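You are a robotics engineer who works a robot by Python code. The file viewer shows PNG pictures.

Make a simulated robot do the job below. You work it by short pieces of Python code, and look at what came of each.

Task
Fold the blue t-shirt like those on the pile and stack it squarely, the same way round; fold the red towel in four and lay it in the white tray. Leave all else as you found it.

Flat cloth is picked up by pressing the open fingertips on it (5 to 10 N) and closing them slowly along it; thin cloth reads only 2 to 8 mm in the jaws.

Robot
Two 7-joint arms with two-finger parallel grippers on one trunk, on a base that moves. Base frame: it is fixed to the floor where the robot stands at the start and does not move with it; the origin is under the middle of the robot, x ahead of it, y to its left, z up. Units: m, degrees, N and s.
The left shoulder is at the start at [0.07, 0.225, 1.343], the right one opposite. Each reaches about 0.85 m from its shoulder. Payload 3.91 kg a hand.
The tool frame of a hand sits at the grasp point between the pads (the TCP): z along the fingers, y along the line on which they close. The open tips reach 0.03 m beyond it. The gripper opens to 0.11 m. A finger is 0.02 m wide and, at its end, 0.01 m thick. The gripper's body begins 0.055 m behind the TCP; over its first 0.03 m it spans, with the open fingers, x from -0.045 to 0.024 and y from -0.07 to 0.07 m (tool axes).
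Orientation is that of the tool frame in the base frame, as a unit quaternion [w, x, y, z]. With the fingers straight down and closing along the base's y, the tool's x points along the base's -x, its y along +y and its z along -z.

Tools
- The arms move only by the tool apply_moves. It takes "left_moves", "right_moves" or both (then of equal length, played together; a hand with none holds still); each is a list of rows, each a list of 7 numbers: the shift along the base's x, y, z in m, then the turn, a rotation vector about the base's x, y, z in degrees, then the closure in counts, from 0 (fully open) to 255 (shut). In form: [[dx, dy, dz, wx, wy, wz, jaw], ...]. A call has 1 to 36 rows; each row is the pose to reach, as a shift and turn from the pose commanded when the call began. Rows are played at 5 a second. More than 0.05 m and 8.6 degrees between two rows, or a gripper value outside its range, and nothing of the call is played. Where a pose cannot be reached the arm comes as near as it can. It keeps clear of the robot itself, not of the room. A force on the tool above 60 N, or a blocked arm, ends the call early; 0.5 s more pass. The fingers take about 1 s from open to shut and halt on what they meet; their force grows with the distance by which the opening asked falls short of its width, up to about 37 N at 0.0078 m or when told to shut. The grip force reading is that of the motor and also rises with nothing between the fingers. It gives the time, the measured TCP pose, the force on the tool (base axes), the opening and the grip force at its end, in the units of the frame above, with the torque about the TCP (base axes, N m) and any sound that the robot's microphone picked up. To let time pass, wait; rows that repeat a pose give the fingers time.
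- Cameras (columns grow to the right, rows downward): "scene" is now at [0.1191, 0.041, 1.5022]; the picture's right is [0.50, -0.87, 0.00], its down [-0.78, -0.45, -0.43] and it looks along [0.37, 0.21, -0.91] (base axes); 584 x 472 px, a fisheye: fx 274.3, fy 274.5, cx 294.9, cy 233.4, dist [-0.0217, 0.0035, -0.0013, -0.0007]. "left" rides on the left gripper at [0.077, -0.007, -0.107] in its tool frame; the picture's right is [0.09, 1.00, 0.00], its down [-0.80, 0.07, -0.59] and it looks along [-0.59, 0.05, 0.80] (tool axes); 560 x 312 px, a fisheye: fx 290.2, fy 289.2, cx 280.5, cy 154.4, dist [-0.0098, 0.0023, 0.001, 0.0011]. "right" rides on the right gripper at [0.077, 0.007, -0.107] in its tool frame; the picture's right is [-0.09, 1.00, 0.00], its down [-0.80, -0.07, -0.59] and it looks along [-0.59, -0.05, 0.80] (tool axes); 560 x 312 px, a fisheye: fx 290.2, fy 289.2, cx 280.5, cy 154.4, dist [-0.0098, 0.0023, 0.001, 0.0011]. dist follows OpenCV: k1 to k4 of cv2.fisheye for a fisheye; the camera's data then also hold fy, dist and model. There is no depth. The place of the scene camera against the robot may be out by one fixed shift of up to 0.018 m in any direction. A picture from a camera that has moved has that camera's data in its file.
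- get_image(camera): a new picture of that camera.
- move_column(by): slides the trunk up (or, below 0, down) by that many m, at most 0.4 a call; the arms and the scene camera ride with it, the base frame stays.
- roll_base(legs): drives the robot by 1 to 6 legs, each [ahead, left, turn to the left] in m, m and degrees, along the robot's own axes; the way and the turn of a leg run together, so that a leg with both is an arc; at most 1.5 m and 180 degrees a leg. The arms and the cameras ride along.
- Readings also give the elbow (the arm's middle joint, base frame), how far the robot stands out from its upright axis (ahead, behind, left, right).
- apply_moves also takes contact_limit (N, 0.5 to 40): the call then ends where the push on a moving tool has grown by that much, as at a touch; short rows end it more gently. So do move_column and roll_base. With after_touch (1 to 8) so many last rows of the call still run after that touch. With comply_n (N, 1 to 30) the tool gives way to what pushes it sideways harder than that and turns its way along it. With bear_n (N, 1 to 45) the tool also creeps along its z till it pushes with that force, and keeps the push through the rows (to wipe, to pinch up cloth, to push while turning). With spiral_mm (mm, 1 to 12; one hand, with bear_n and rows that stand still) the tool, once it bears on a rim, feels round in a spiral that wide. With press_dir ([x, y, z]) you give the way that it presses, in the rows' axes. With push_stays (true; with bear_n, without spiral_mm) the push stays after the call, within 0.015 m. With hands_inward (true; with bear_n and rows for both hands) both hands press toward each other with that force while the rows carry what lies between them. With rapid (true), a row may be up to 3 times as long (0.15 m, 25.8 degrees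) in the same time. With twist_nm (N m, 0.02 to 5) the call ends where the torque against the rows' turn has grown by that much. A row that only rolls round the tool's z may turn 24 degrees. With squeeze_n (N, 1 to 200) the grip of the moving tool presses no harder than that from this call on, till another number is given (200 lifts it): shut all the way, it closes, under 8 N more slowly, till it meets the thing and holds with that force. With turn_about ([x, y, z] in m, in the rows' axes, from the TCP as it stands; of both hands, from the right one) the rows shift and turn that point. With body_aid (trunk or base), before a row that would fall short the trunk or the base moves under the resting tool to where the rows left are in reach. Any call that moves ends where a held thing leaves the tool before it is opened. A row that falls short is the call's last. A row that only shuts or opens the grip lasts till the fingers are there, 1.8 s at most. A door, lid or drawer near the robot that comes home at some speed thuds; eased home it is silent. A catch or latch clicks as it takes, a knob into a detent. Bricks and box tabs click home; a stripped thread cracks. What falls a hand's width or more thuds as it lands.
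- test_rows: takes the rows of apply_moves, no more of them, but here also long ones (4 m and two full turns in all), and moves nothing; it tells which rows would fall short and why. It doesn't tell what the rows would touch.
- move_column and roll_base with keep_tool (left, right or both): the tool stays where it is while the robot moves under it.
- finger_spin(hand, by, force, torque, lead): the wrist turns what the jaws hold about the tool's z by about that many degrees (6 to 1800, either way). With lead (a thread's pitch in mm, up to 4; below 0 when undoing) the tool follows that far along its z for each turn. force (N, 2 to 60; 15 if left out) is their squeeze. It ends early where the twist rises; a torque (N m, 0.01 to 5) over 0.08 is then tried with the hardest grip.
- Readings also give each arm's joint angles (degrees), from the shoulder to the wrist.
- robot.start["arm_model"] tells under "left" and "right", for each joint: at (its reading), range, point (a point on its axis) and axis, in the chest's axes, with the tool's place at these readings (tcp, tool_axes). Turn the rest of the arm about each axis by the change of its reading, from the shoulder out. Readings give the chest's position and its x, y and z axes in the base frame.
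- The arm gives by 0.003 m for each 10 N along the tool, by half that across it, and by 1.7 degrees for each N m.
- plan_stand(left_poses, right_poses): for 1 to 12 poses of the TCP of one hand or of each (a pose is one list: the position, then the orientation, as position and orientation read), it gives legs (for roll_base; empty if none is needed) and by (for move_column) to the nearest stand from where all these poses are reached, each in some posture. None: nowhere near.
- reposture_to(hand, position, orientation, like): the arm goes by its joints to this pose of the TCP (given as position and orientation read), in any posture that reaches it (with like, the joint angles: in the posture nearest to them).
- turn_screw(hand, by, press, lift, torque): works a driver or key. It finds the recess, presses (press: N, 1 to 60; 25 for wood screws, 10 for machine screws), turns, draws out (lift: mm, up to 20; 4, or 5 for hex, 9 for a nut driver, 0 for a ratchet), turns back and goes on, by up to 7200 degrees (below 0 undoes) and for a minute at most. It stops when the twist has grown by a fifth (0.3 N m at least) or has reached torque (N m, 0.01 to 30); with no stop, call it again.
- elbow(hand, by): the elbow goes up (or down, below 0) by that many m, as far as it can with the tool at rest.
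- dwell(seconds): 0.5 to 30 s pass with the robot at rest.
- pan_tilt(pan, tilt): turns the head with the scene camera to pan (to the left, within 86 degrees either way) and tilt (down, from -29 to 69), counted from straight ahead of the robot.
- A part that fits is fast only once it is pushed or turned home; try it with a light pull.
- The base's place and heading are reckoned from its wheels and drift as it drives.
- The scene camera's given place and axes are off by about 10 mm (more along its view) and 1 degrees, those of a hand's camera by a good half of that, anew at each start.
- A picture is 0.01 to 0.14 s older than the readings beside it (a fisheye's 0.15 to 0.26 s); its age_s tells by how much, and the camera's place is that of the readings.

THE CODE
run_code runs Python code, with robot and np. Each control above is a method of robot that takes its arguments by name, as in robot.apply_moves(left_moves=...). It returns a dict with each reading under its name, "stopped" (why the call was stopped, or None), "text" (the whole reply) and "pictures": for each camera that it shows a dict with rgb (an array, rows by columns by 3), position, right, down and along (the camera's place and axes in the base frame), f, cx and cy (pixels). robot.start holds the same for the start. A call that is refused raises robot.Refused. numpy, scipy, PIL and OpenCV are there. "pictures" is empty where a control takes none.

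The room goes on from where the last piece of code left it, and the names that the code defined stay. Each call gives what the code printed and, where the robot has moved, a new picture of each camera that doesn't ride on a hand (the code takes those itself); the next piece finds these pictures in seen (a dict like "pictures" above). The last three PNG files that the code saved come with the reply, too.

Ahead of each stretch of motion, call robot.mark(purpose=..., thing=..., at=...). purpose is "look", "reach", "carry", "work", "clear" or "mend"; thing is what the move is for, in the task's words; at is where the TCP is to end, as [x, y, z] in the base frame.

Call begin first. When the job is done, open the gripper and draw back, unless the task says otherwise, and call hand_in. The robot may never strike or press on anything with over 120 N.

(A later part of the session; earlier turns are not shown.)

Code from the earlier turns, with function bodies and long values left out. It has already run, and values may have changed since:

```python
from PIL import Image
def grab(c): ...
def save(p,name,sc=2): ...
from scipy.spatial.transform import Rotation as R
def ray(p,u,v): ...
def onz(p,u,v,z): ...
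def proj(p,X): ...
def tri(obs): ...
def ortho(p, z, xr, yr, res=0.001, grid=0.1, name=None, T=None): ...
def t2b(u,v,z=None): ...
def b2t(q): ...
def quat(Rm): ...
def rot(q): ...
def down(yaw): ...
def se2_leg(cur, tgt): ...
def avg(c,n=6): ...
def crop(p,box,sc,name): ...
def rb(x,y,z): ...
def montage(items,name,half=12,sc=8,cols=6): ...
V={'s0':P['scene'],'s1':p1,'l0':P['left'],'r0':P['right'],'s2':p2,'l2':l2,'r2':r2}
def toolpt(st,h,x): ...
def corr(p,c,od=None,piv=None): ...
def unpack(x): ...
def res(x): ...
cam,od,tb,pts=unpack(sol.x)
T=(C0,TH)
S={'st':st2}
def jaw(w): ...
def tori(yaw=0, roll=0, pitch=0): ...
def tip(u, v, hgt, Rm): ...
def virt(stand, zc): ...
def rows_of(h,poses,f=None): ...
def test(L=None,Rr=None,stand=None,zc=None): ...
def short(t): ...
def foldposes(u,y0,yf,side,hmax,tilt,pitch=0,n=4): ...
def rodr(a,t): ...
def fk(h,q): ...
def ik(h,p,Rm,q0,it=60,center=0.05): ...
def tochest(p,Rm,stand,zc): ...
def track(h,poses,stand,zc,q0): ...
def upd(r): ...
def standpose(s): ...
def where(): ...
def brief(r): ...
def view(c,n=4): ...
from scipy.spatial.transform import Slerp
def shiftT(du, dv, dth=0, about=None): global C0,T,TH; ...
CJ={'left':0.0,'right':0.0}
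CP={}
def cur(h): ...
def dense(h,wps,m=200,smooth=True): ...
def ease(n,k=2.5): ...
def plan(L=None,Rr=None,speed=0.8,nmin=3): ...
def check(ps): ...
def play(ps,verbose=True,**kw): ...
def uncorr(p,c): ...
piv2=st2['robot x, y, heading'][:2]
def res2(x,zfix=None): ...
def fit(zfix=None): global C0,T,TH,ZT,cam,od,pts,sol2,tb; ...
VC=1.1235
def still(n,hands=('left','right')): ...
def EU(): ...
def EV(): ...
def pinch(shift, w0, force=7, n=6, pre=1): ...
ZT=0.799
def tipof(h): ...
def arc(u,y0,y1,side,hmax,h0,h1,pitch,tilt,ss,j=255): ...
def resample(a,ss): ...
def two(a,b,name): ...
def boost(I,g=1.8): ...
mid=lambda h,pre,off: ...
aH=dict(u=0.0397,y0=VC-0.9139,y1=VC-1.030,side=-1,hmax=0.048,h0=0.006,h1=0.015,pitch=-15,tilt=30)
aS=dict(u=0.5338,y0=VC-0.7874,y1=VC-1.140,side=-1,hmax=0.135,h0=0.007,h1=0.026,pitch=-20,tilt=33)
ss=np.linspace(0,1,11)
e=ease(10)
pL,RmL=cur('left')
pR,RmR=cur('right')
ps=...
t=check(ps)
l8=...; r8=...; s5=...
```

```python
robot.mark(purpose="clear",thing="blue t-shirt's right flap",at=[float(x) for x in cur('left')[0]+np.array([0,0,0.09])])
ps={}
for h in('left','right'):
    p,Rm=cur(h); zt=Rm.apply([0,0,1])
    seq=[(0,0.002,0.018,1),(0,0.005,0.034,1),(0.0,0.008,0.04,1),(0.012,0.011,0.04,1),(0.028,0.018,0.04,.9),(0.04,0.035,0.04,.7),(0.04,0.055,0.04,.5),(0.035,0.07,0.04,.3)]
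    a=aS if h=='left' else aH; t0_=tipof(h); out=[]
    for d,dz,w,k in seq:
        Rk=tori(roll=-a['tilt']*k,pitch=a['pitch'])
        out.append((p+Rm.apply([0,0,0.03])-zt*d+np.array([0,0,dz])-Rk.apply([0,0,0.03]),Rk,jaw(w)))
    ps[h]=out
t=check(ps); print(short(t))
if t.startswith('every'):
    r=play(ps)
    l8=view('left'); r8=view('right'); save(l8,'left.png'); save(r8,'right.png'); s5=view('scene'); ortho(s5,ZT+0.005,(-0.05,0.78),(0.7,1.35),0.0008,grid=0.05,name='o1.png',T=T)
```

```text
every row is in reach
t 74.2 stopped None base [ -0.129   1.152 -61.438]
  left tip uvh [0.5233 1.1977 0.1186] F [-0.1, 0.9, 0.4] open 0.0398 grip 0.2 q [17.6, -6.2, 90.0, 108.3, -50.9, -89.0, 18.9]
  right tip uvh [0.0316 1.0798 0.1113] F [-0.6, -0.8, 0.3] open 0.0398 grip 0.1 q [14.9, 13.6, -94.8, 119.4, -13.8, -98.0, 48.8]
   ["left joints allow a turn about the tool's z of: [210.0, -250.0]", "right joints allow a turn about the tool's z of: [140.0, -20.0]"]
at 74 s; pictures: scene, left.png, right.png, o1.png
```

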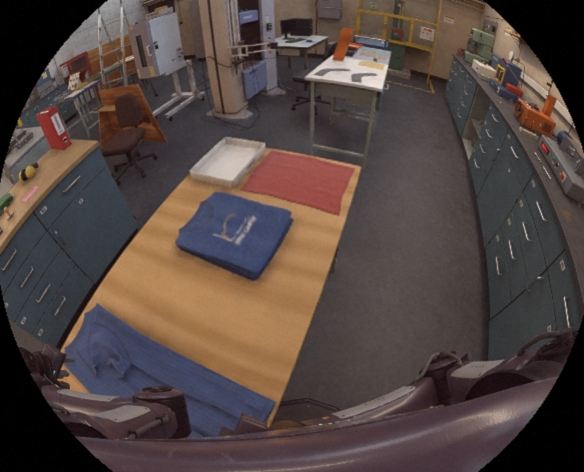

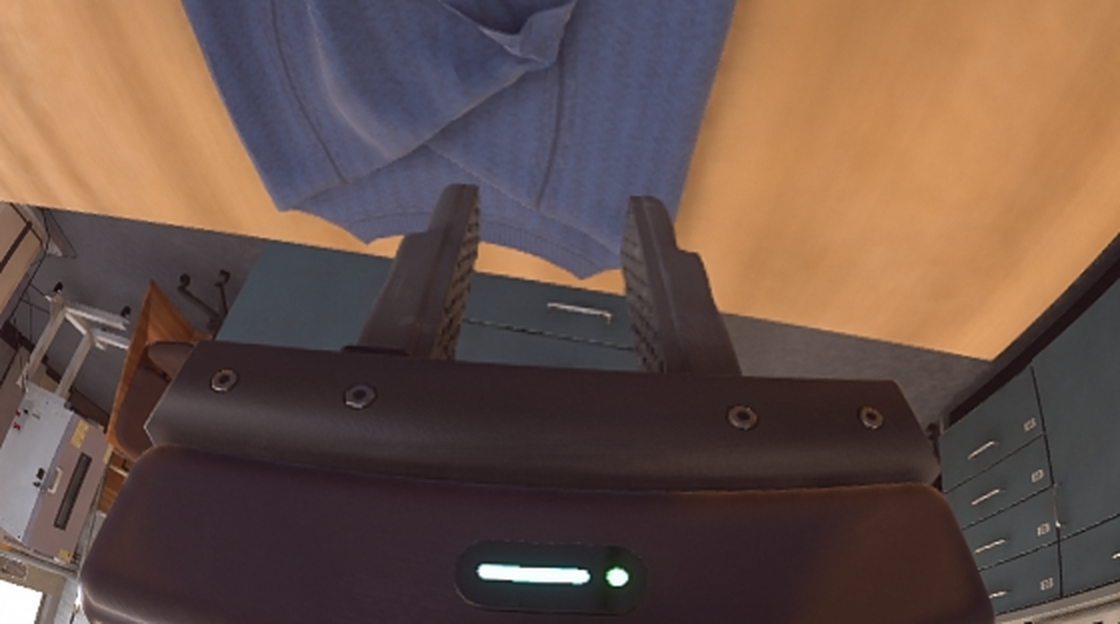

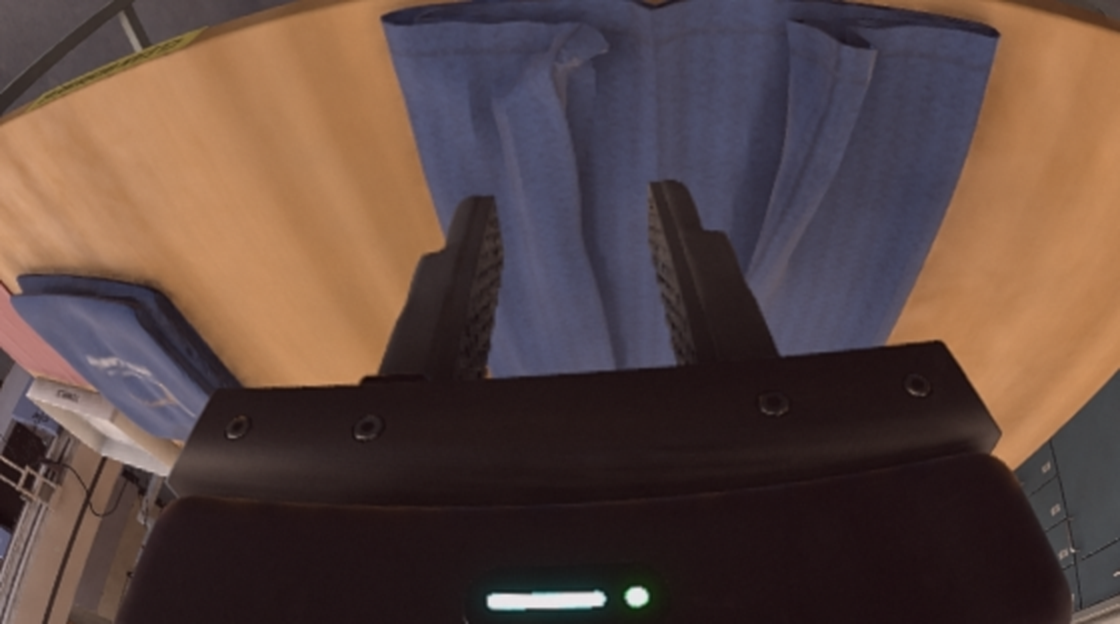

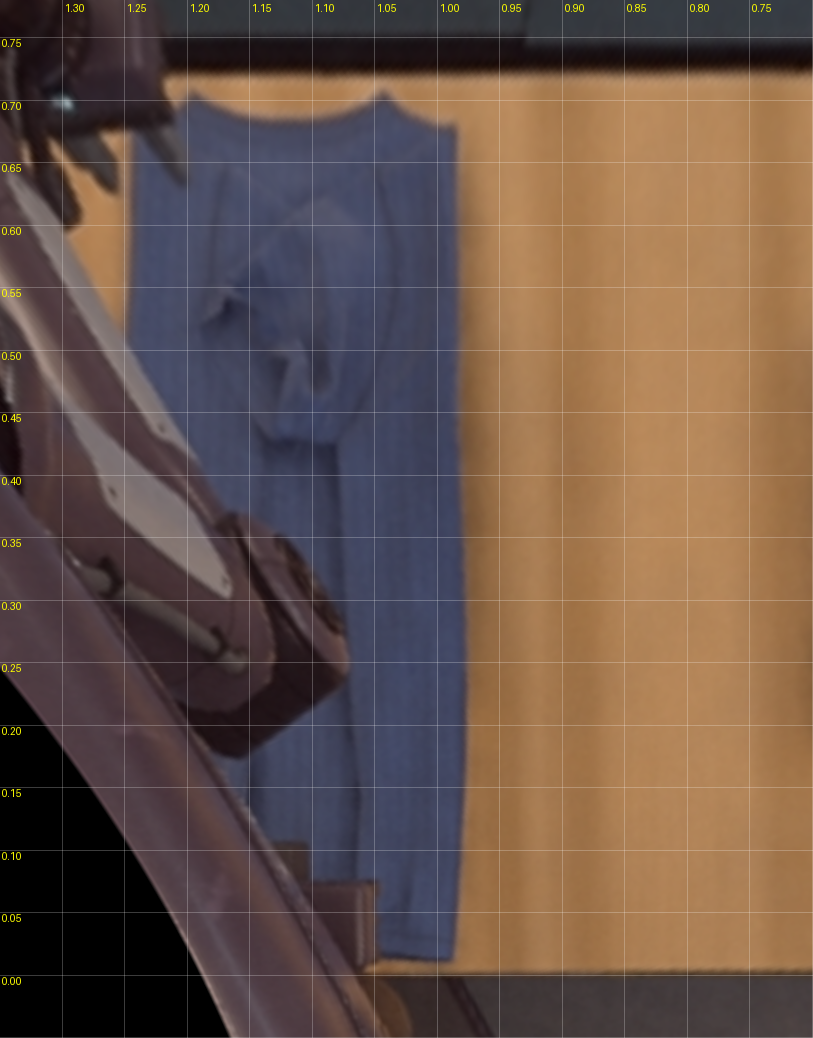

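```python
s9=view('scene',8)
boost(crop(s9,(55,295,215,430),7,'c.png'),1.6).save('c.png')
a=ortho(s9,ZT+0.034,(0.1,0.6),(0.33,0.75),0.0007,grid=0.05,T=T)
b=ortho(corr(V['s2'],cam['scene'],sol2.x[-6:-3],piv2),ZT+0.034,(0.1,0.6),(0.33,0.75),0.0007,grid=0.05,T=T)
two(boost(a,1.4),boost(b,1.4),'o1.png')
a=ortho(s9,ZT+0.02,(0.4,0.75),(0.95,1.28),0.0005,grid=0.05,T=T); b=ortho(l8,ZT+0.02,(0.4,0.75),(0.95,1.28),0.0005,grid=0.05,T=T)
two(boost(a),boost(b),'o2.png')
```

```text
at 74 s; pictures: c.png, o1.png, o2.png
```

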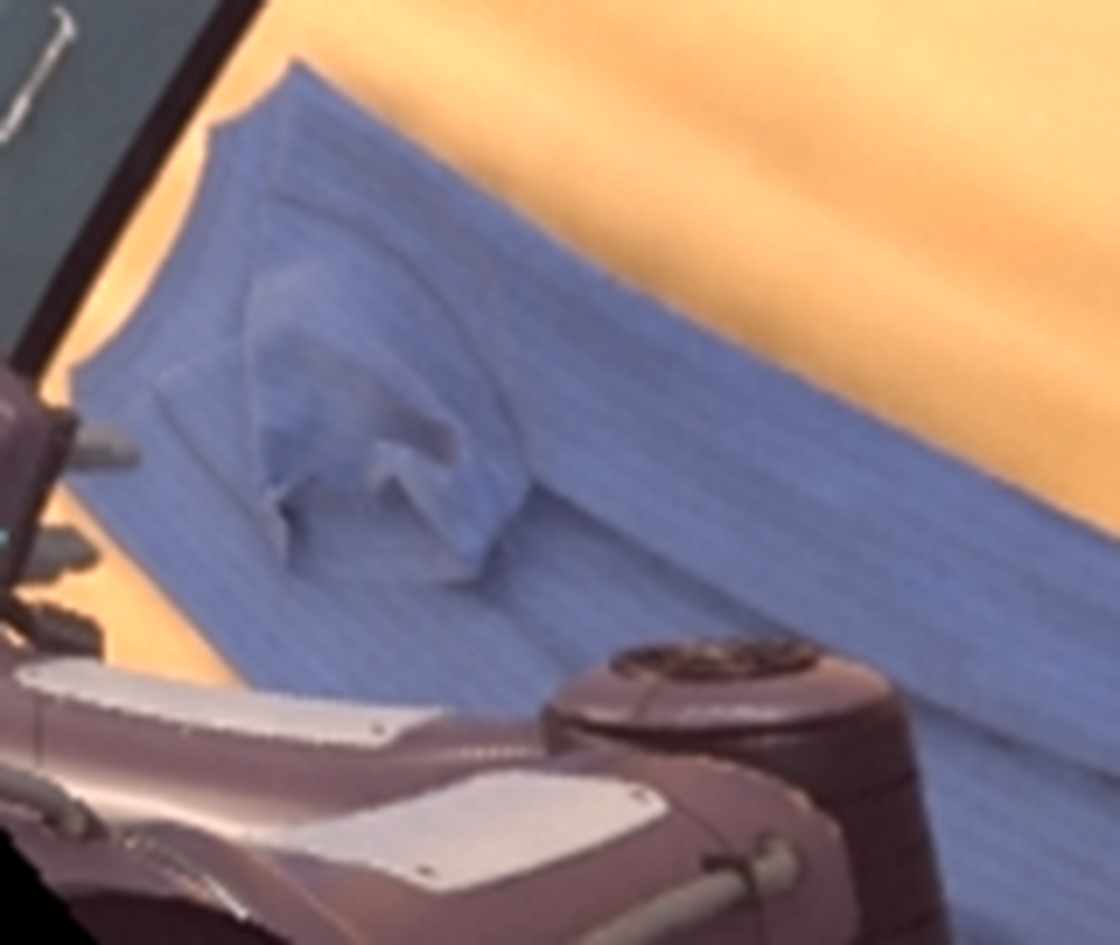

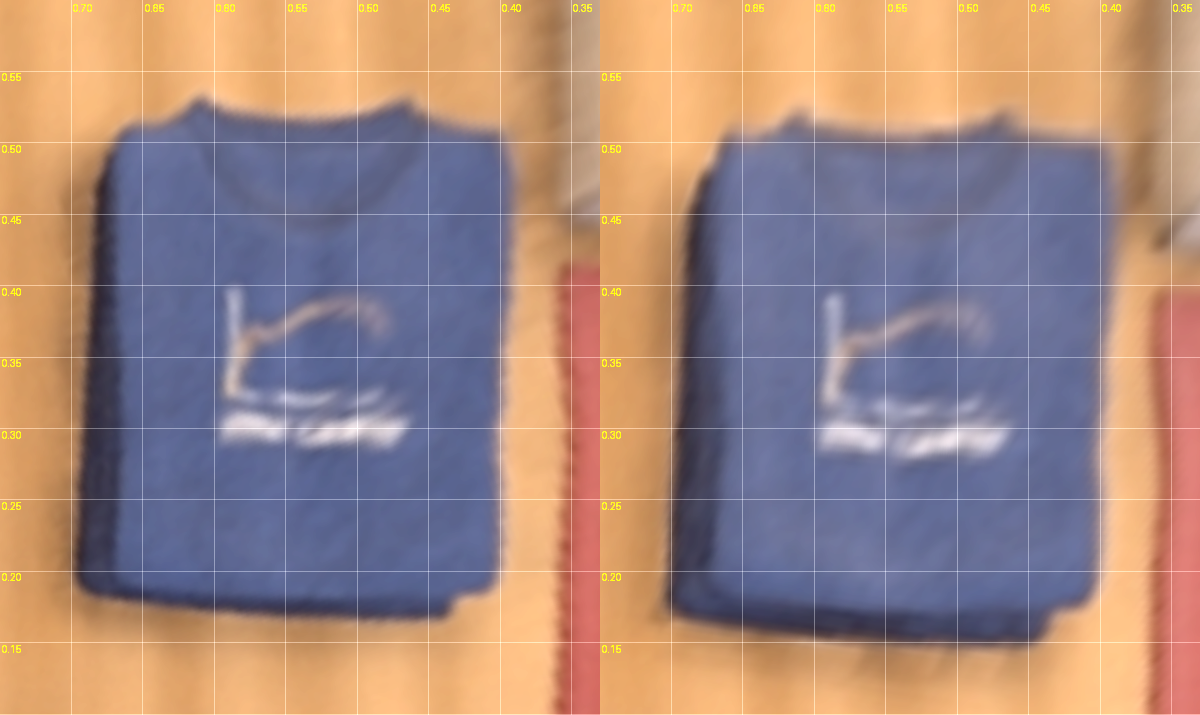

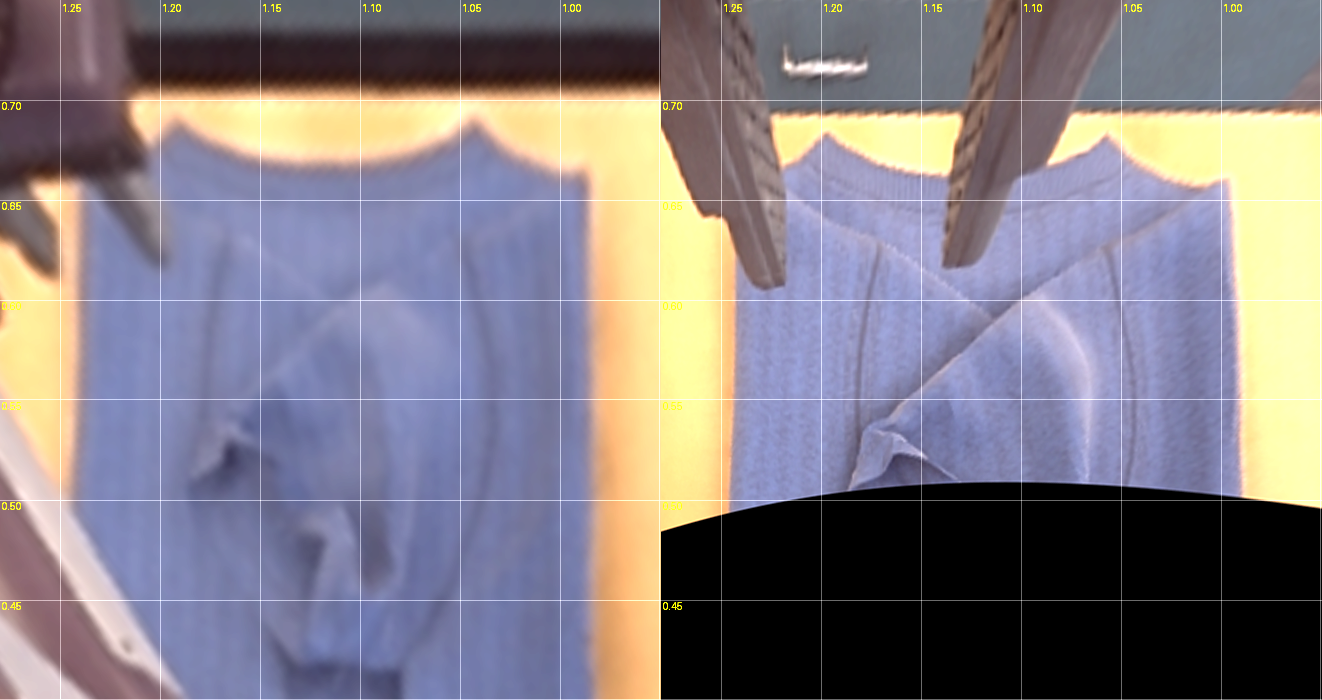

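```python
def hori(side,lean=0,pitch=0):
    # jaws close along u, camera on the outer side; lean: wrist outward; pitch<0: fingers point to +u
    return tori(yaw=-90*side,roll=-side*lean,pitch=pitch)
print(hori(1,15).apply([0,0,1])@EV(),hori(1,15).apply([1,0,0])@EV(),hori(1,0,-20).apply([0,0,1])@EU())
VG={'left':1.228,'right':1.008}; SG={'left':1,'right':-1}
def Apath(h,lean,pend,ss,u0=0.071,u1=0.621,hmax=0.225):
    out=[]
    for s in ss:
        # rounded triangle
        u=u0+(u1-u0)*s; z=hmax*(0.55*np.sin(np.pi*s)+0.45*np.sin(np.pi*s)**2)+0.008+0.014*s
        Rm=hori(SG[h],lean,pend*min(1,s*1.6))
        out.append((tip(u,VG[h],z,Rm),Rm,255))
    return out
def pre_to(h,pose,f,off=np.zeros(3)):
    pre=f(pose[0],pose[1]); m=((cur(h)[0]+pre[0])/2+off, Slerp([0,1],R.concatenate([cur(h)[1],pre[1]]))(0.5), pose[2])
    return [m,(*pre,pose[2])]
for d in (0.11,0.15):
 for lean in (0,12):
  for pend in (-22,-32):
    stand=(-d,1.118,0); f=virt(stand,1.343); seq={}
    for h in VG:
        Rm=hori(SG[h],lean)
        ex_=Rz_=None
        seq[h]=pre_to(h,(tip(0.049,VG[h],0.10,Rm),Rm,140),f,f(t2b(0.1,0,0),Rm)[0]-f(t2b(0,0,0),Rm)[0])+[(*f(p,Rq),j) for p,Rq,j in [(tip(0.049,VG[h],0.007,Rm),Rm,140)]+Apath(h,lean,pend,np.linspace(0,1,7))+[(tip(0.55,VG[h],0.1,hori(SG[h],lean,-15)),hori(SG[h],lean,-15),140),(tip(0.37,VG[h],0.01,Rm),Rm,140)]]
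    print(d,lean,pend,short(test(seq['left'],seq['right'])))
```

```text
-0.2588190451025207 0.9659258262890683 0.34202014332566866
0.11 0 -22 left hand would fall short: row 2, 10 (row 2: the arm would meet the robot's body; short by 0.135 m and 35.0 deg | right hand would fall short: row 10 (row 10: the arm is stretched; short by 0.007 m and 0.0 deg
0.11 0 -32 left hand would fall short: row 2 (row 2: the arm would meet the robot's body; short by 0.135 m and 35.0 deg
0.11 12 -22 left hand would fall short: row 2, 3, 4, 5, 9, 10, 11, 12 (row 2: the arm would meet the robot's body; short by 0.198 m and 53.0 deg | right hand would fall short: row 10 (row 10: joint 3 at its end ; short by 0.008 m and 0.0 deg
0.11 12 -32 left hand would fall short: row 2, 3, 4, 5, 8, 9, 10, 11, 12 (row 2: the arm would meet the robot's body; short by 0.198 m and 53.0 deg
0.15 0 -22 left hand would fall short: row 10, 11 (row 10: the arm is stretched; short by 0.044 m and 0.0 deg | right hand would fall short: row 10, 11 (row 10: the arm is stretched; short by 0.044 m and 0.0 deg
0.15 0 -32 left hand would fall short: row 10 (row 10: the arm is stretched; short by 0.022 m and 0.0 deg | right hand would fall short: row 10 (row 10: the arm is stretched; short by 0.021 m and 0.0 deg
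0.15 12 -22 left hand would fall short: row 1, 2, 3, 8, 9, 10, 11, 12 (row 1: the arm would meet the robot's body; short by 0.136 m and 41.0 deg | right hand would fall short: row 10, 11 (row 10: the arm is stretched; short by 0.047 m and 0.0 deg
0.15 12 -32 left hand would fall short: row 1, 2, 3, 8, 9, 10, 11, 12 (row 1: the arm would meet the robot's body; short by 0.136 m and 41.0 deg | right hand would fall short: row 10 (row 10: the arm is stretched; short by 0.027 m and 0.0 deg
at 74 s; pictures: scene
```

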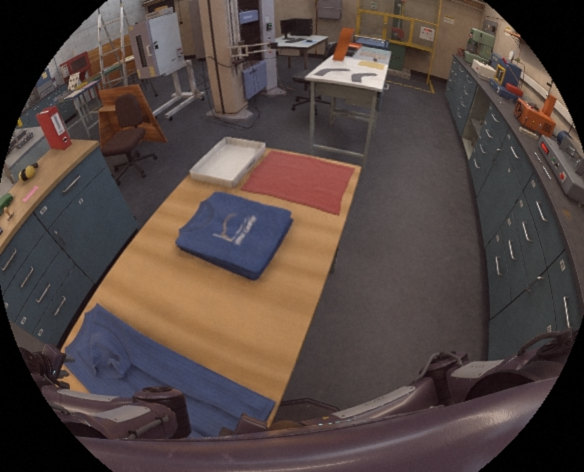

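```python
robot.mark(purpose="reach",thing="blue t-shirt's hem",at=[float(x) for x in tip(0.049,1.228,0.007,hori(1))])
leg=se2_leg(S['st']['robot x, y, heading'],standpose((-0.105,1.118,0))); print(leg)
r=upd(robot.roll_base(legs=[leg])); CP.clear(); brief(r)
s10=view('scene',6); r10=view('right')
boost(ortho(s10,ZT+0.005,(-0.05,0.78),(0.3,1.56),0.001,grid=0.05,T=T),1.3).save('o1.png')
boost(ortho(r10,ZT+0.005,(-0.05,0.3),(0.85,1.56),0.0006,grid=0.02,T=T),1.3).save('o2.png')
```

```text
[0.040054408221372344, -0.017594232383374573, 61.43835184157683]
t 77.4 stopped None base [-0.104  1.12   1.262]
  left tip uvh [0.1548 1.7176 0.1187] F [0.1, 0.1, 0.3] open 0.0398 grip 0.1 q [17.7, -6.2, 90.1, 108.3, -51.0, -89.0, 18.8]
  right tip uvh [0.0338 1.2259 0.1115] F [0.0, 1.0, -0.1] open 0.0398 grip 0.1 q [14.9, 13.7, -94.9, 119.5, -13.8, -98.0, 48.8]
at 77 s; pictures: scene, o1.png, o2.png
```

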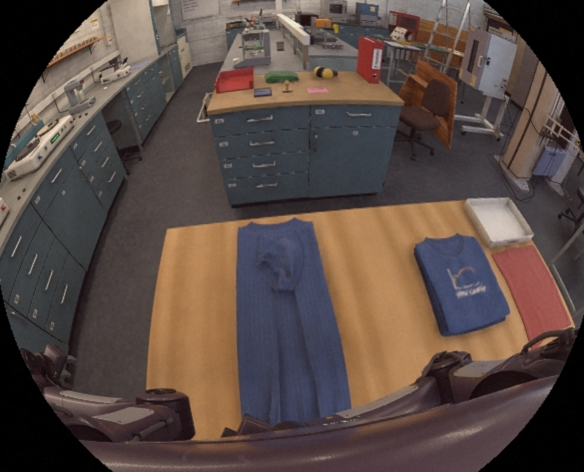

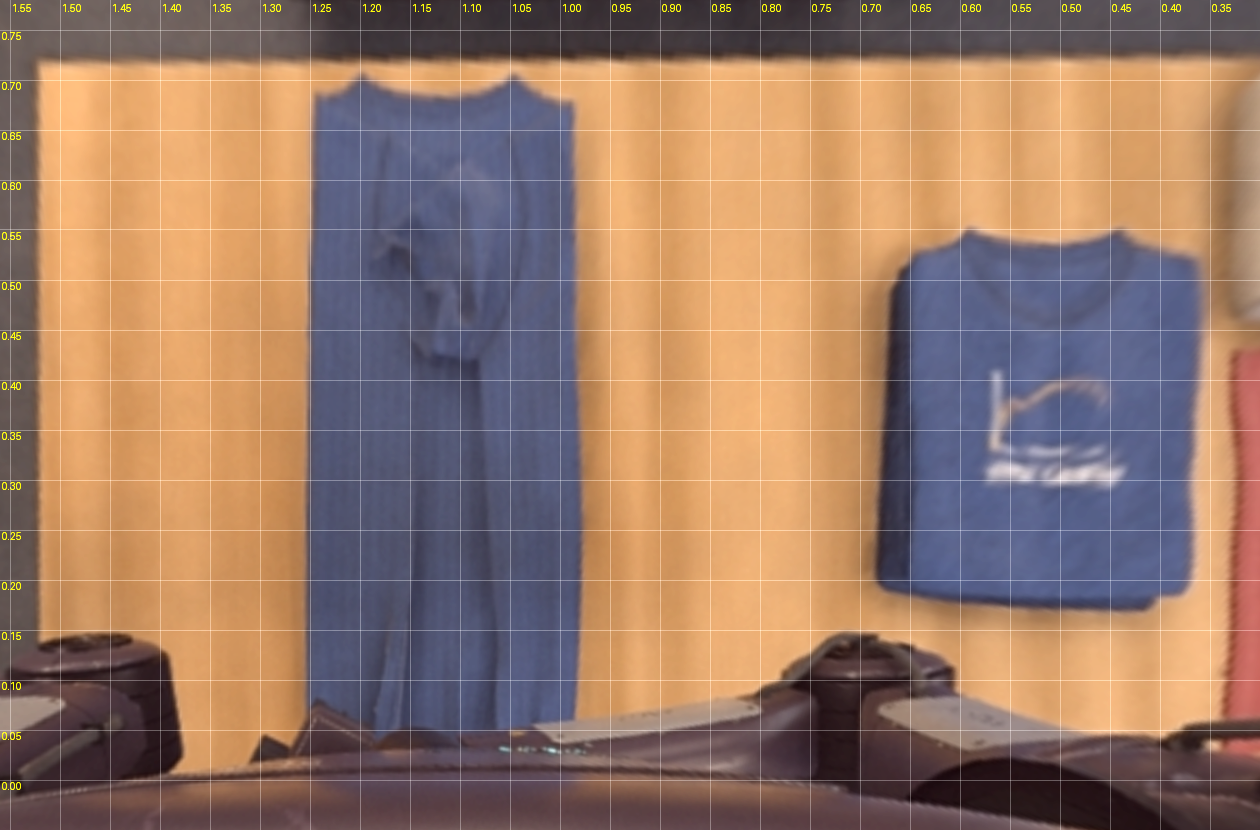

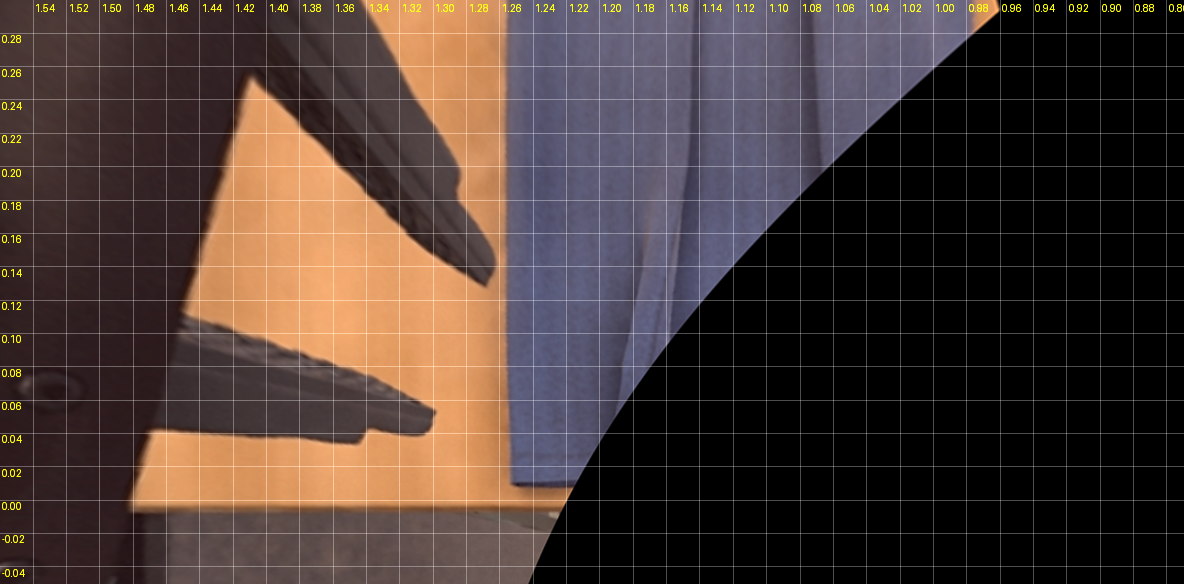

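```python
VG={'left':1.229,'right':1.009}
W0=0.052; uA=0.009+0.012+W0/2
def seqA(lean,pend):
    RLh=hori(1,lean); RRh=hori(-1,lean)
    m1=tori(yaw=10,pitch=-12); m2=tori(yaw=-50,pitch=-5)
    wl=[(tip(0.27,1.50,0.11,m1),m1,jaw(W0)),(tip(0.20,1.33,0.08,m2),m2,jaw(W0)),(tip(uA,VG['left'],0.04,RLh),RLh,jaw(W0))]
    m3=tori(yaw=80,pitch=-4)
    wr=[(tip(0.06,1.08,0.075,m3),m3,jaw(W0)),(tip(uA,VG['right'],0.04,RRh),RRh,jaw(W0))]
    return wl,wr
for lean in (0,8):
    wl,wr=seqA(lean,-30)
    ps=plan(L=wl,Rr=wr,speed=0.9); n=len(ps['left'])
    rest={h:[(tip(uA,VG[h],0.007,hori(SG[h],lean)),hori(SG[h],lean),140)]+Apath(h,lean,-30,np.linspace(0,1,8))+[(tip(0.55,VG[h],0.1,hori(SG[h],lean,-15)),hori(SG[h],lean,-15),140),(tip(0.37,VG[h],0.01,hori(SG[h],lean)),hori(SG[h],lean),140)] for h in VG}
    print(lean,n,short(test(ps['left']+rest['left'],ps['right']+rest['right'])))
```

```text
0 22 left hand would fall short: row 4, 5, 6, 7, 8, 9, 10, 11, 12, 13, 14, 15, 16, 17, 18, 19, 20, 21, 22, 23, 24, 25, 26, 27, 28, 29, 30 (row 4: the arm would meet the robot's body; short by 0.021 m and 4.0 deg
8 23 left hand would fall short: row 4, 5, 6, 7, 8, 9, 10, 11, 12, 13, 14, 15, 16, 17, 18, 19, 20, 21, 22, 23, 24, 25, 26, 27, 28, 29, 30, 31, 32 (row 4: the arm would meet the robot's body; short by 0.008 m and 1.0 deg
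at 77 s; pictures: scene
```

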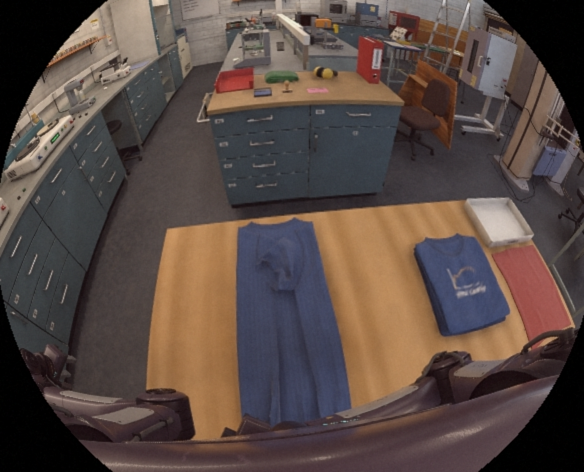

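```python
print(S['st']['left_elbow'],b2t(S['st']['left_elbow']),b2t(S['st']['right_elbow']),S['st']['right_elbow'])
RLh=hori(1); RRh=hori(-1)
def rest(h,pend=-30): 
    Rm=hori(SG[h]); return [(tip(uA,VG[h],0.007,Rm),Rm,140)]+Apath(h,0,pend,np.linspace(0,1,6))+[(tip(0.55,VG[h],0.1,hori(SG[h],0,-15)),hori(SG[h],0,-15),140),(tip(0.37,VG[h],0.01,Rm),Rm,140)]
m3=tori(yaw=80,pitch=-4)
wr=[(tip(0.06,1.08,0.075,m3),m3,jaw(W0)),(tip(uA,VG['right'],0.04,RRh),RRh,jaw(W0))]
cands={'a':[((0.33,1.55,0.09),dict(yaw=20,pitch=-5)),((0.25,1.35,0.07),dict(yaw=-45))],
       'b':[((0.25,1.60,0.07),dict(yaw=20,roll=-15)),((0.18,1.38,0.06),dict(yaw=-45,roll=-15))],
       'c':[((0.22,1.58,0.06),dict(yaw=20)),((0.16,1.38,0.05),dict(yaw=-45))],
       'd':[((0.30,1.62,0.10),dict(yaw=20,pitch=10,roll=-15)),((0.22,1.38,0.07),dict(yaw=-45,pitch=10,roll=-15))]}
for k,c in cands.items():
    wl=[(tip(*q,tori(**o)),tori(**o),jaw(W0)) for q,o in c]+[(tip(uA,VG['left'],0.04,RLh),RLh,jaw(W0))]
    ps=plan(L=wl,Rr=wr,speed=0.9); n=len(ps['left'])
    print(k,n,short(test(ps['left']+rest('left'),ps['right']+rest('right'))))
```

```text
[-0.065, 1.35, 1.057] [0.05405691 1.33599253] [0.04854712 0.84618171] [0.092, 0.886, 1.057]
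a 28 REF the rows must be a list of 1 to 36 entries
b 23 every row is in reach
c 22 every row is in reach
d 23 left hand would fall short: row 4, 5, 6, 7, 8, 9, 10, 11, 12, 13, 14, 15 (row 4: the arm would meet the robot's body; short by 0.011 m and 3.0 deg
at 77 s; pictures: scene
```

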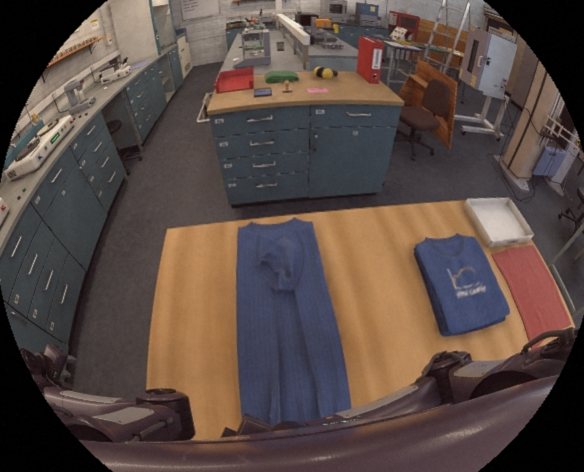

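```python
c=cands['c']
wl=[(tip(*q,tori(**o)),tori(**o),jaw(W0)) for q,o in c]+[(tip(uA,VG['left'],0.035,RLh),RLh,jaw(W0))]
wr=[(tip(0.06,1.08,0.075,m3),m3,jaw(W0)),(tip(uA,VG['right'],0.035,RRh),RRh,jaw(W0))]
ps=plan(L=wl,Rr=wr,speed=0.9); t=check(ps); print(short(t))
if t.startswith('every'):
    r=play(ps)
    l11=view('left'); r11=view('right'); save(l11,'left.png'); save(r11,'right.png')
    a=ortho(l11,ZT+0.006,(-0.03,0.2),(1.08,1.32),0.0004,grid=0.02,T=T); b=ortho(r11,ZT+0.006,(-0.03,0.2),(0.92,1.16),0.0004,grid=0.02,T=T)
    two(boost(a,1.5),boost(b,1.5),'o1.png')
```

```text
every row is in reach
t 84.6 stopped None base [-0.104  1.12   1.162]
  left tip uvh [0.0471 1.2295 0.0352] F [1.2, 0.7, 0.5] open 0.0529 grip 0.1 q [-32.4, 37.4, -42.6, 129.4, -6.1, -81.5, -30.9]
  right tip uvh [0.0484 1.01   0.0348] F [-0.2, 0.0, 0.1] open 0.0517 grip 0.0 q [-34.4, 37.2, -37.6, 129.8, -18.8, -80.4, -19.2]
   ["left joints allow a turn about the tool's z of: [200.0, -280.0]", "right joints allow a turn about the tool's z of: [280.0, -210.0]"]
at 85 s; pictures: scene, left.png, right.png, o1.png
```

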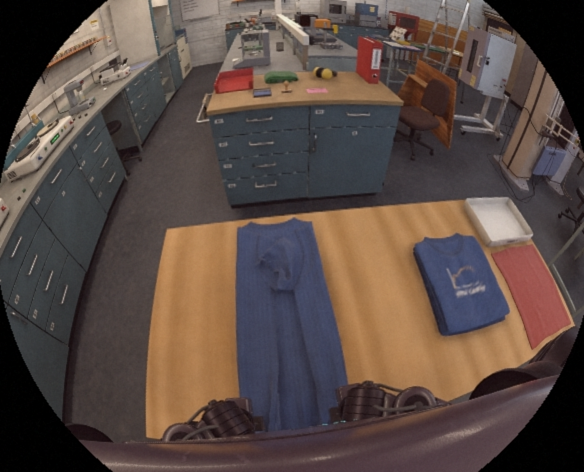

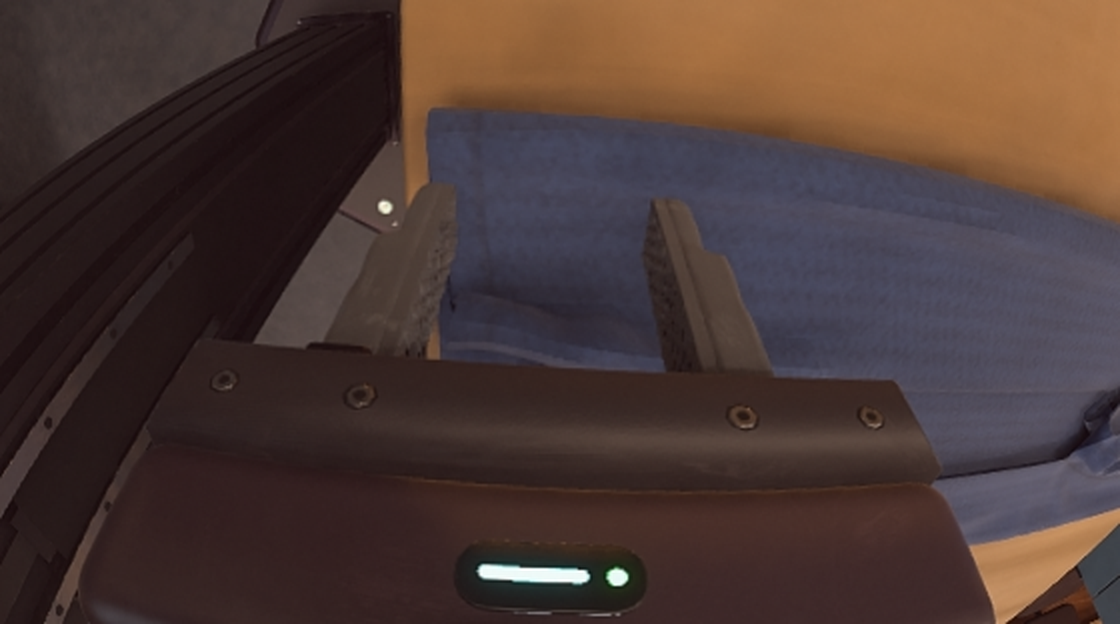

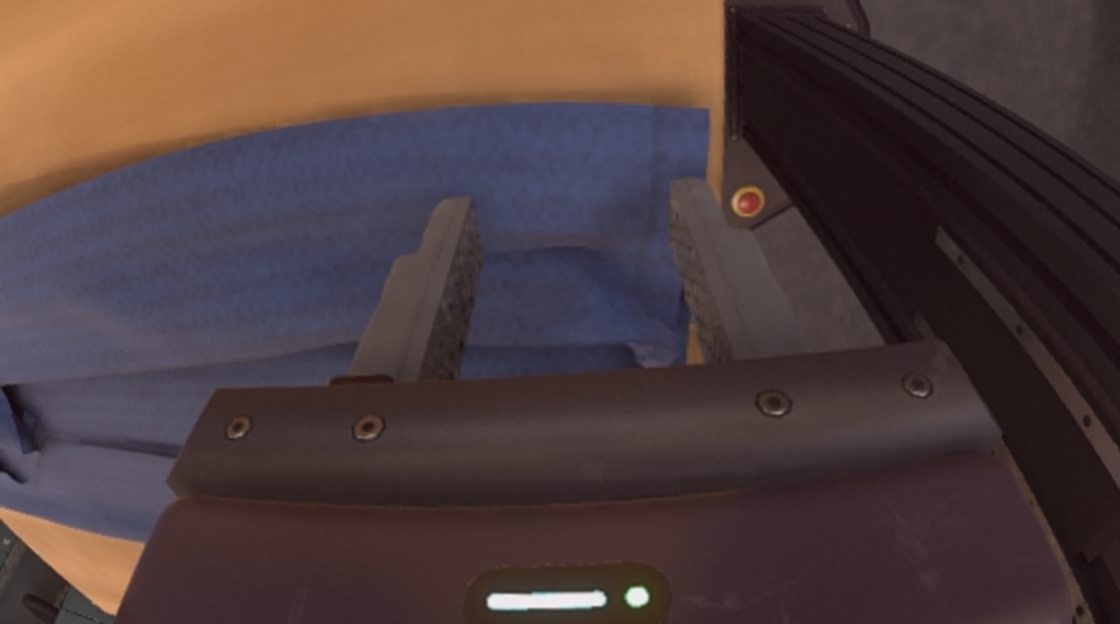

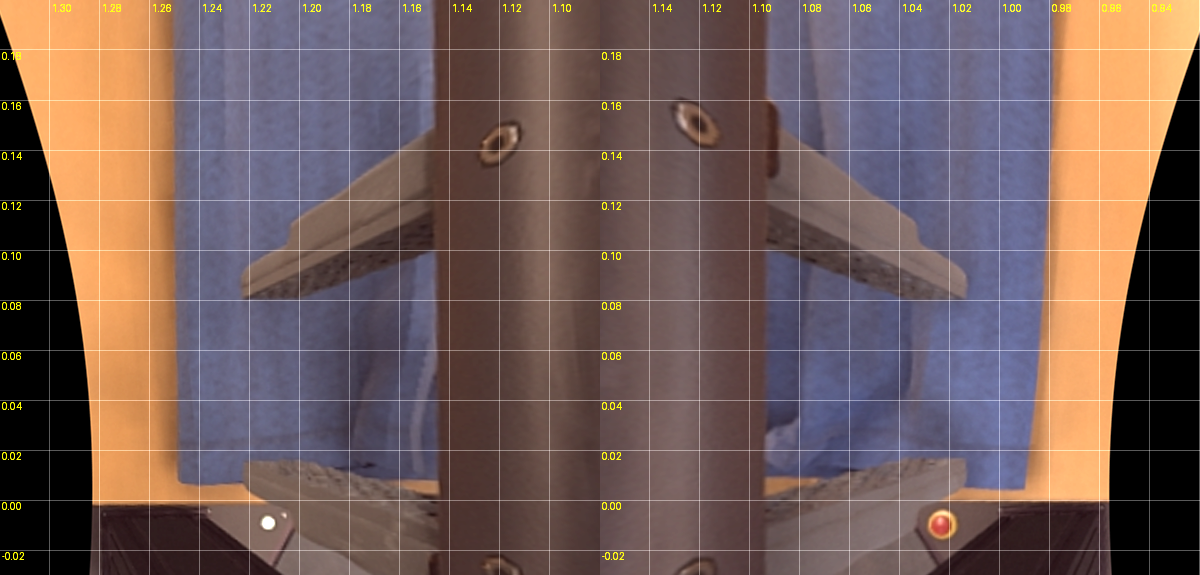

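```python
VG={'left':1.227,'right':1.010}
ps=plan(L=[(tip(0.046,VG['left'],0.010,RLh),RLh,CJ['left'])],Rr=[(tip(0.046,VG['right'],0.010,RRh),RRh,CJ['right'])],speed=0.3)
r=play(ps,verbose=False)
r=play(still(4),bear_n=8,press_dir=[0,0,-1])
if min(r['left_force'][2],r['right_force'][2])>4.5:
    robot.mark(purpose="work",thing="blue t-shirt: fold the hem up to the shoulders",at=[float(x) for x in tip(0.62,1.227,0.022,RLh)])
    r=pinch({'left':EU(),'right':EU()},0.052,force=8)
save(view('left',2),'left.png'); save(view('right',2),'right.png')
```

```text
t 87.2 stopped None base [-0.104  1.12   1.162]
  left tip uvh [0.0465 1.2278 0.0067] F [0.7, 1.2, 4.5] open 0.0517 grip 0.1 q [-29.5, 37.3, -45.2, 124.1, -5.7, -77.8, -29.6]
  right tip uvh [0.0469 1.0109 0.0056] F [0.3, 0.7, 5.4] open 0.0517 grip 0.1 q [-29.7, 38.8, -42.6, 124.3, -17.1, -76.4, -17.0]
   ["left joints allow a turn about the tool's z of: [270.0, -220.0]", "right joints allow a turn about the tool's z of: [230.0, -270.0]"]
at 87 s; pictures: scene, left.png, right.png
```

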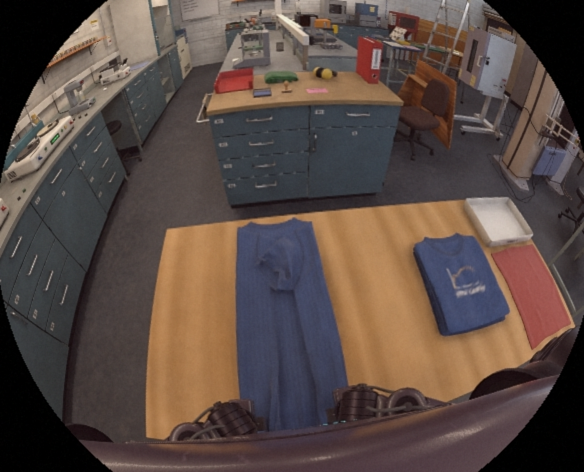

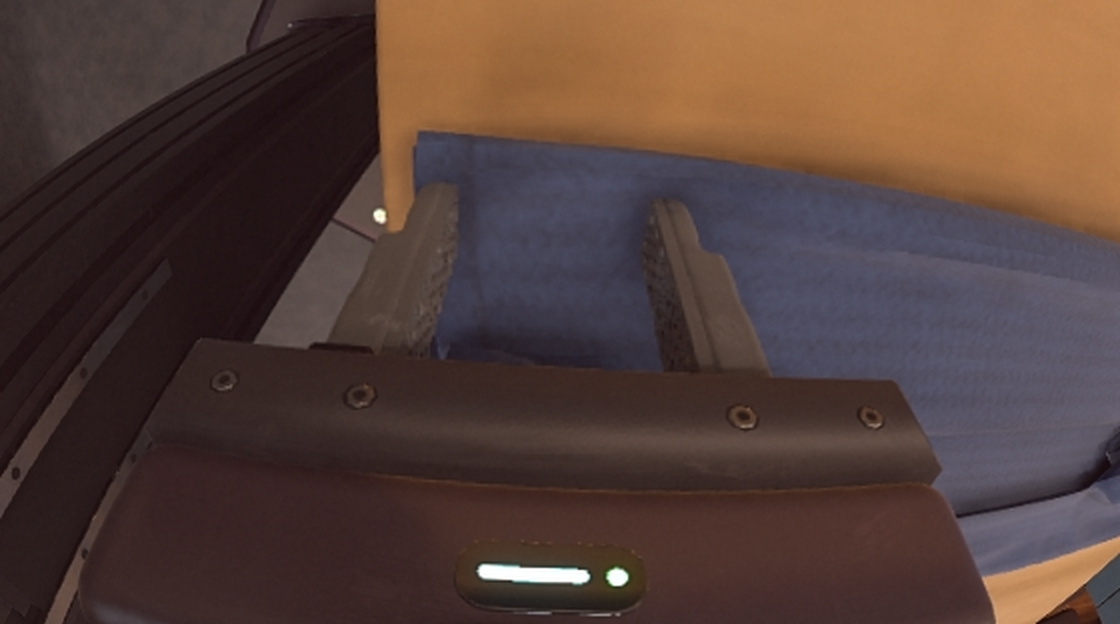

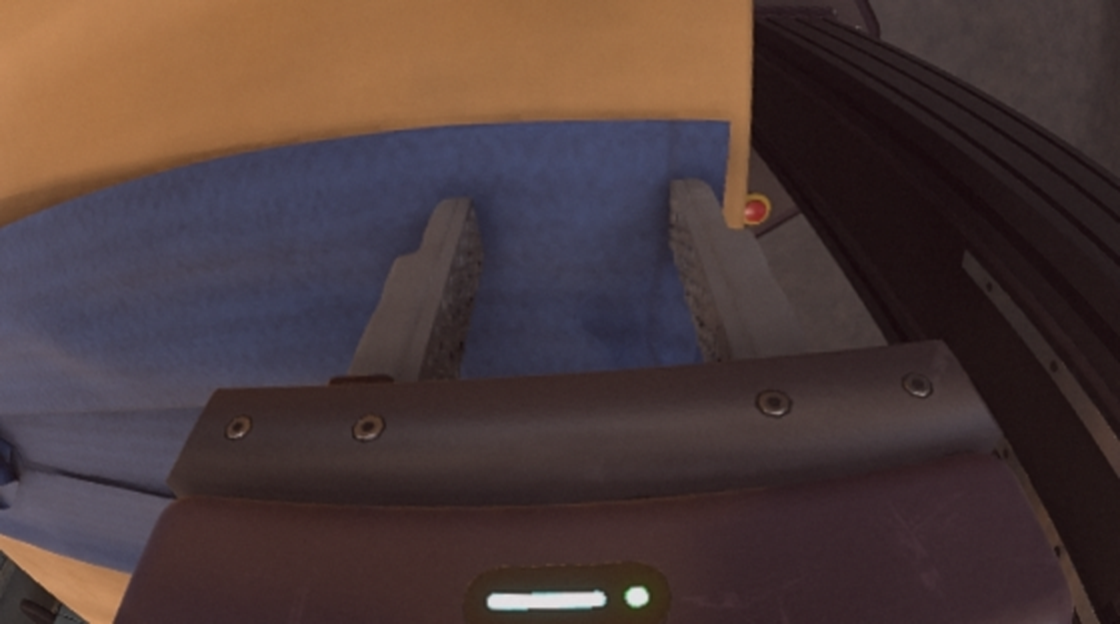

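```python
robot.mark(purpose="work",thing="blue t-shirt: fold the hem up to the shoulders",at=[float(x) for x in tip(0.62,1.227,0.022,RLh)])
r=pinch({'left':EU(),'right':EU()},0.052,force=8,pre=2)
boost(Image.fromarray(view('left',2)['rgb']).resize((1120,624),Image.LANCZOS),1.4).save('left.png'); boost(Image.fromarray(view('right',2)['rgb']).resize((1120,624),Image.LANCZOS),1.4).save('right.png')
```

```text
t 89.5 stopped None base [-0.104  1.12   1.162]
  left tip uvh [0.0679 1.2275 0.0059] F [-2.5, -1.4, 8.8] open 0.0082 grip 15.5 q [-31.6, 30.9, -37.7, 122.5, -10.0, -79.4, -34.4]
  right tip uvh [0.0682 1.0113 0.0054] F [-2.3, 0.5, 6.9] open 0.0071 grip 23.7 q [-31.5, 33.1, -35.6, 123.0, -21.7, -77.7, -20.8]
   ["left joints allow a turn about the tool's z of: [270.0, -220.0]", "right joints allow a turn about the tool's z of: [230.0, -270.0]"]
at 90 s; pictures: scene, left.png, right.png
```

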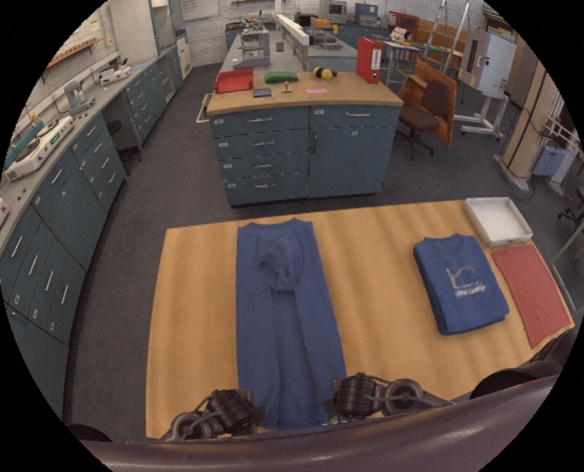

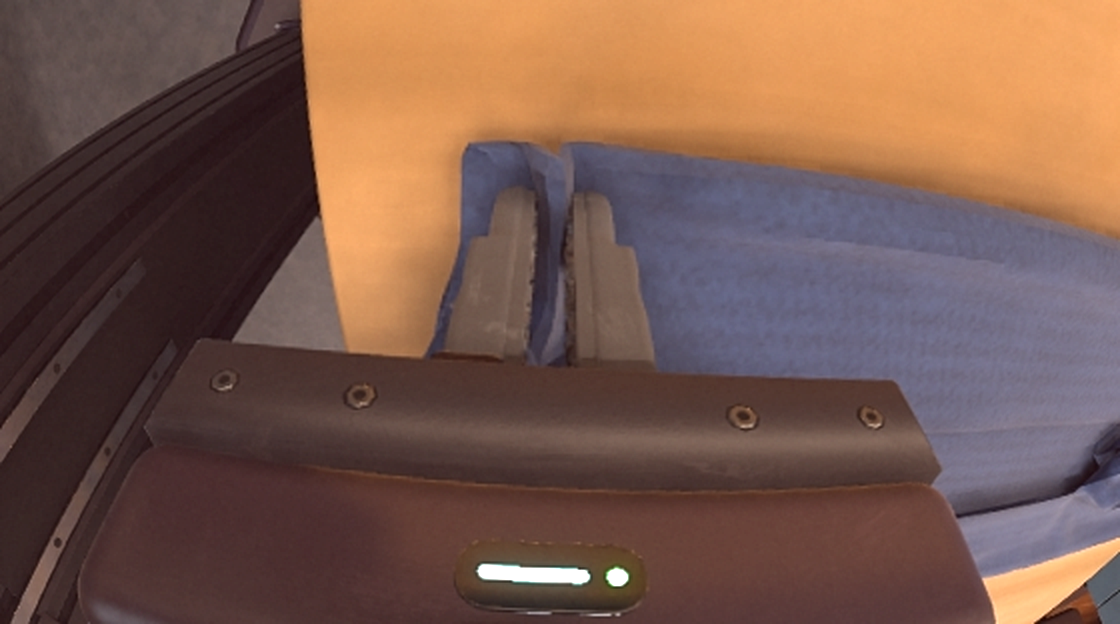

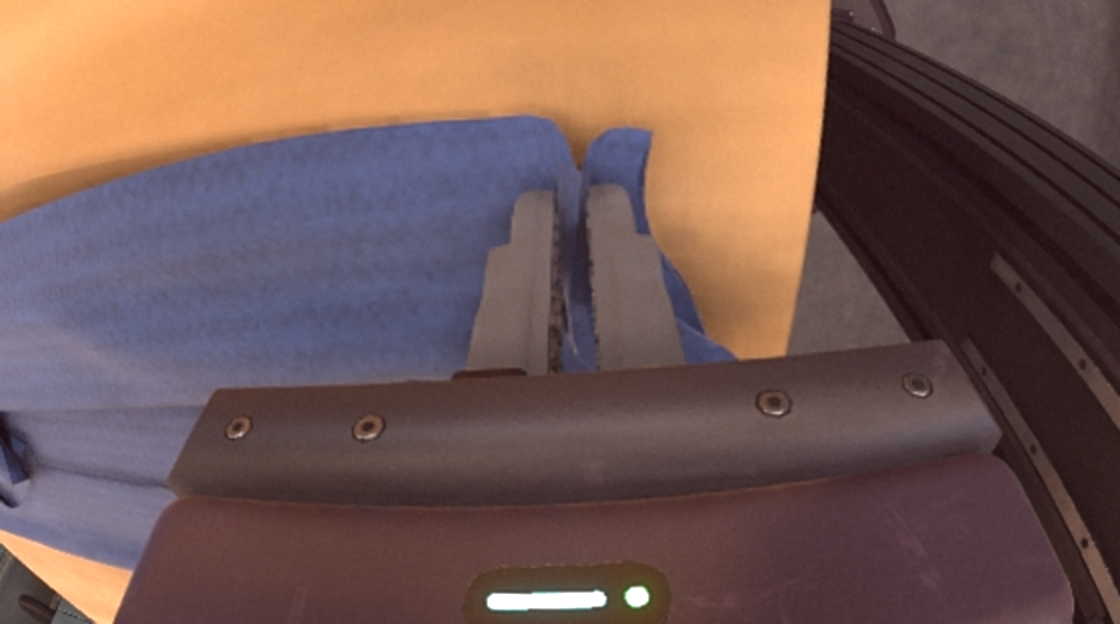

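```python
def Apath2(h,ss,u0,u1,v0,v1,hmax=0.22,pend=-28,h1=0.026):
    out=[]
    for s in ss:
        z=hmax*(0.6*np.sin(np.pi*s)+0.4*np.sin(np.pi*s)**2)+0.006+(h1-0.006)*s
        Rm=hori(SG[h],0,pend*np.clip((s-0.15)/0.75,0,1))
        out.append((tip(u0+(u1-u0)*s,v0+(v1-v0)*s,z,Rm),Rm,255))
    return out
ss=np.linspace(0,1,21)[1:]
ps=plan(L=Apath2('left',ss,0.068,0.598,1.2275,1.224),Rr=Apath2('right',ss,0.068,0.595,1.011,1.009),speed=0.7)
t=check(ps); print(len(ps['left']),short(t))
if t.startswith('every'):
    r=play(ps)
    l12=view('left'); r12=view('right'); save(l12,'left.png'); save(r12,'right.png'); s12=view('scene',6)
    boost(ortho(s12,ZT+0.01,(0.2,0.78),(0.85,1.4),0.0007,grid=0.05,T=T),1.4).save('o1.png')
```

```text
22 every row is in reach
t 98.6 stopped None base [-0.104  1.12   1.162]
  left tip uvh [0.6008 1.2235 0.0236] F [-0.5, 0.5, 2.7] open 0.0075 grip 13.2 q [71.5, -0.1, -123.7, 32.5, -34.6, -3.9, 44.5]
  right tip uvh [0.5972 1.008  0.0237] F [-0.4, -0.3, 2.1] open 0.0066 grip 22.0 q [71.3, 8.8, -115.5, 41.1, -35.9, -10.8, 39.8]
   ["left joints allow a turn about the tool's z of: [230.0, -260.0]", "right joints allow a turn about the tool's z of: [270.0, -240.0]"]
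at 99 s; pictures: scene, left.png, right.png, o1.png
```

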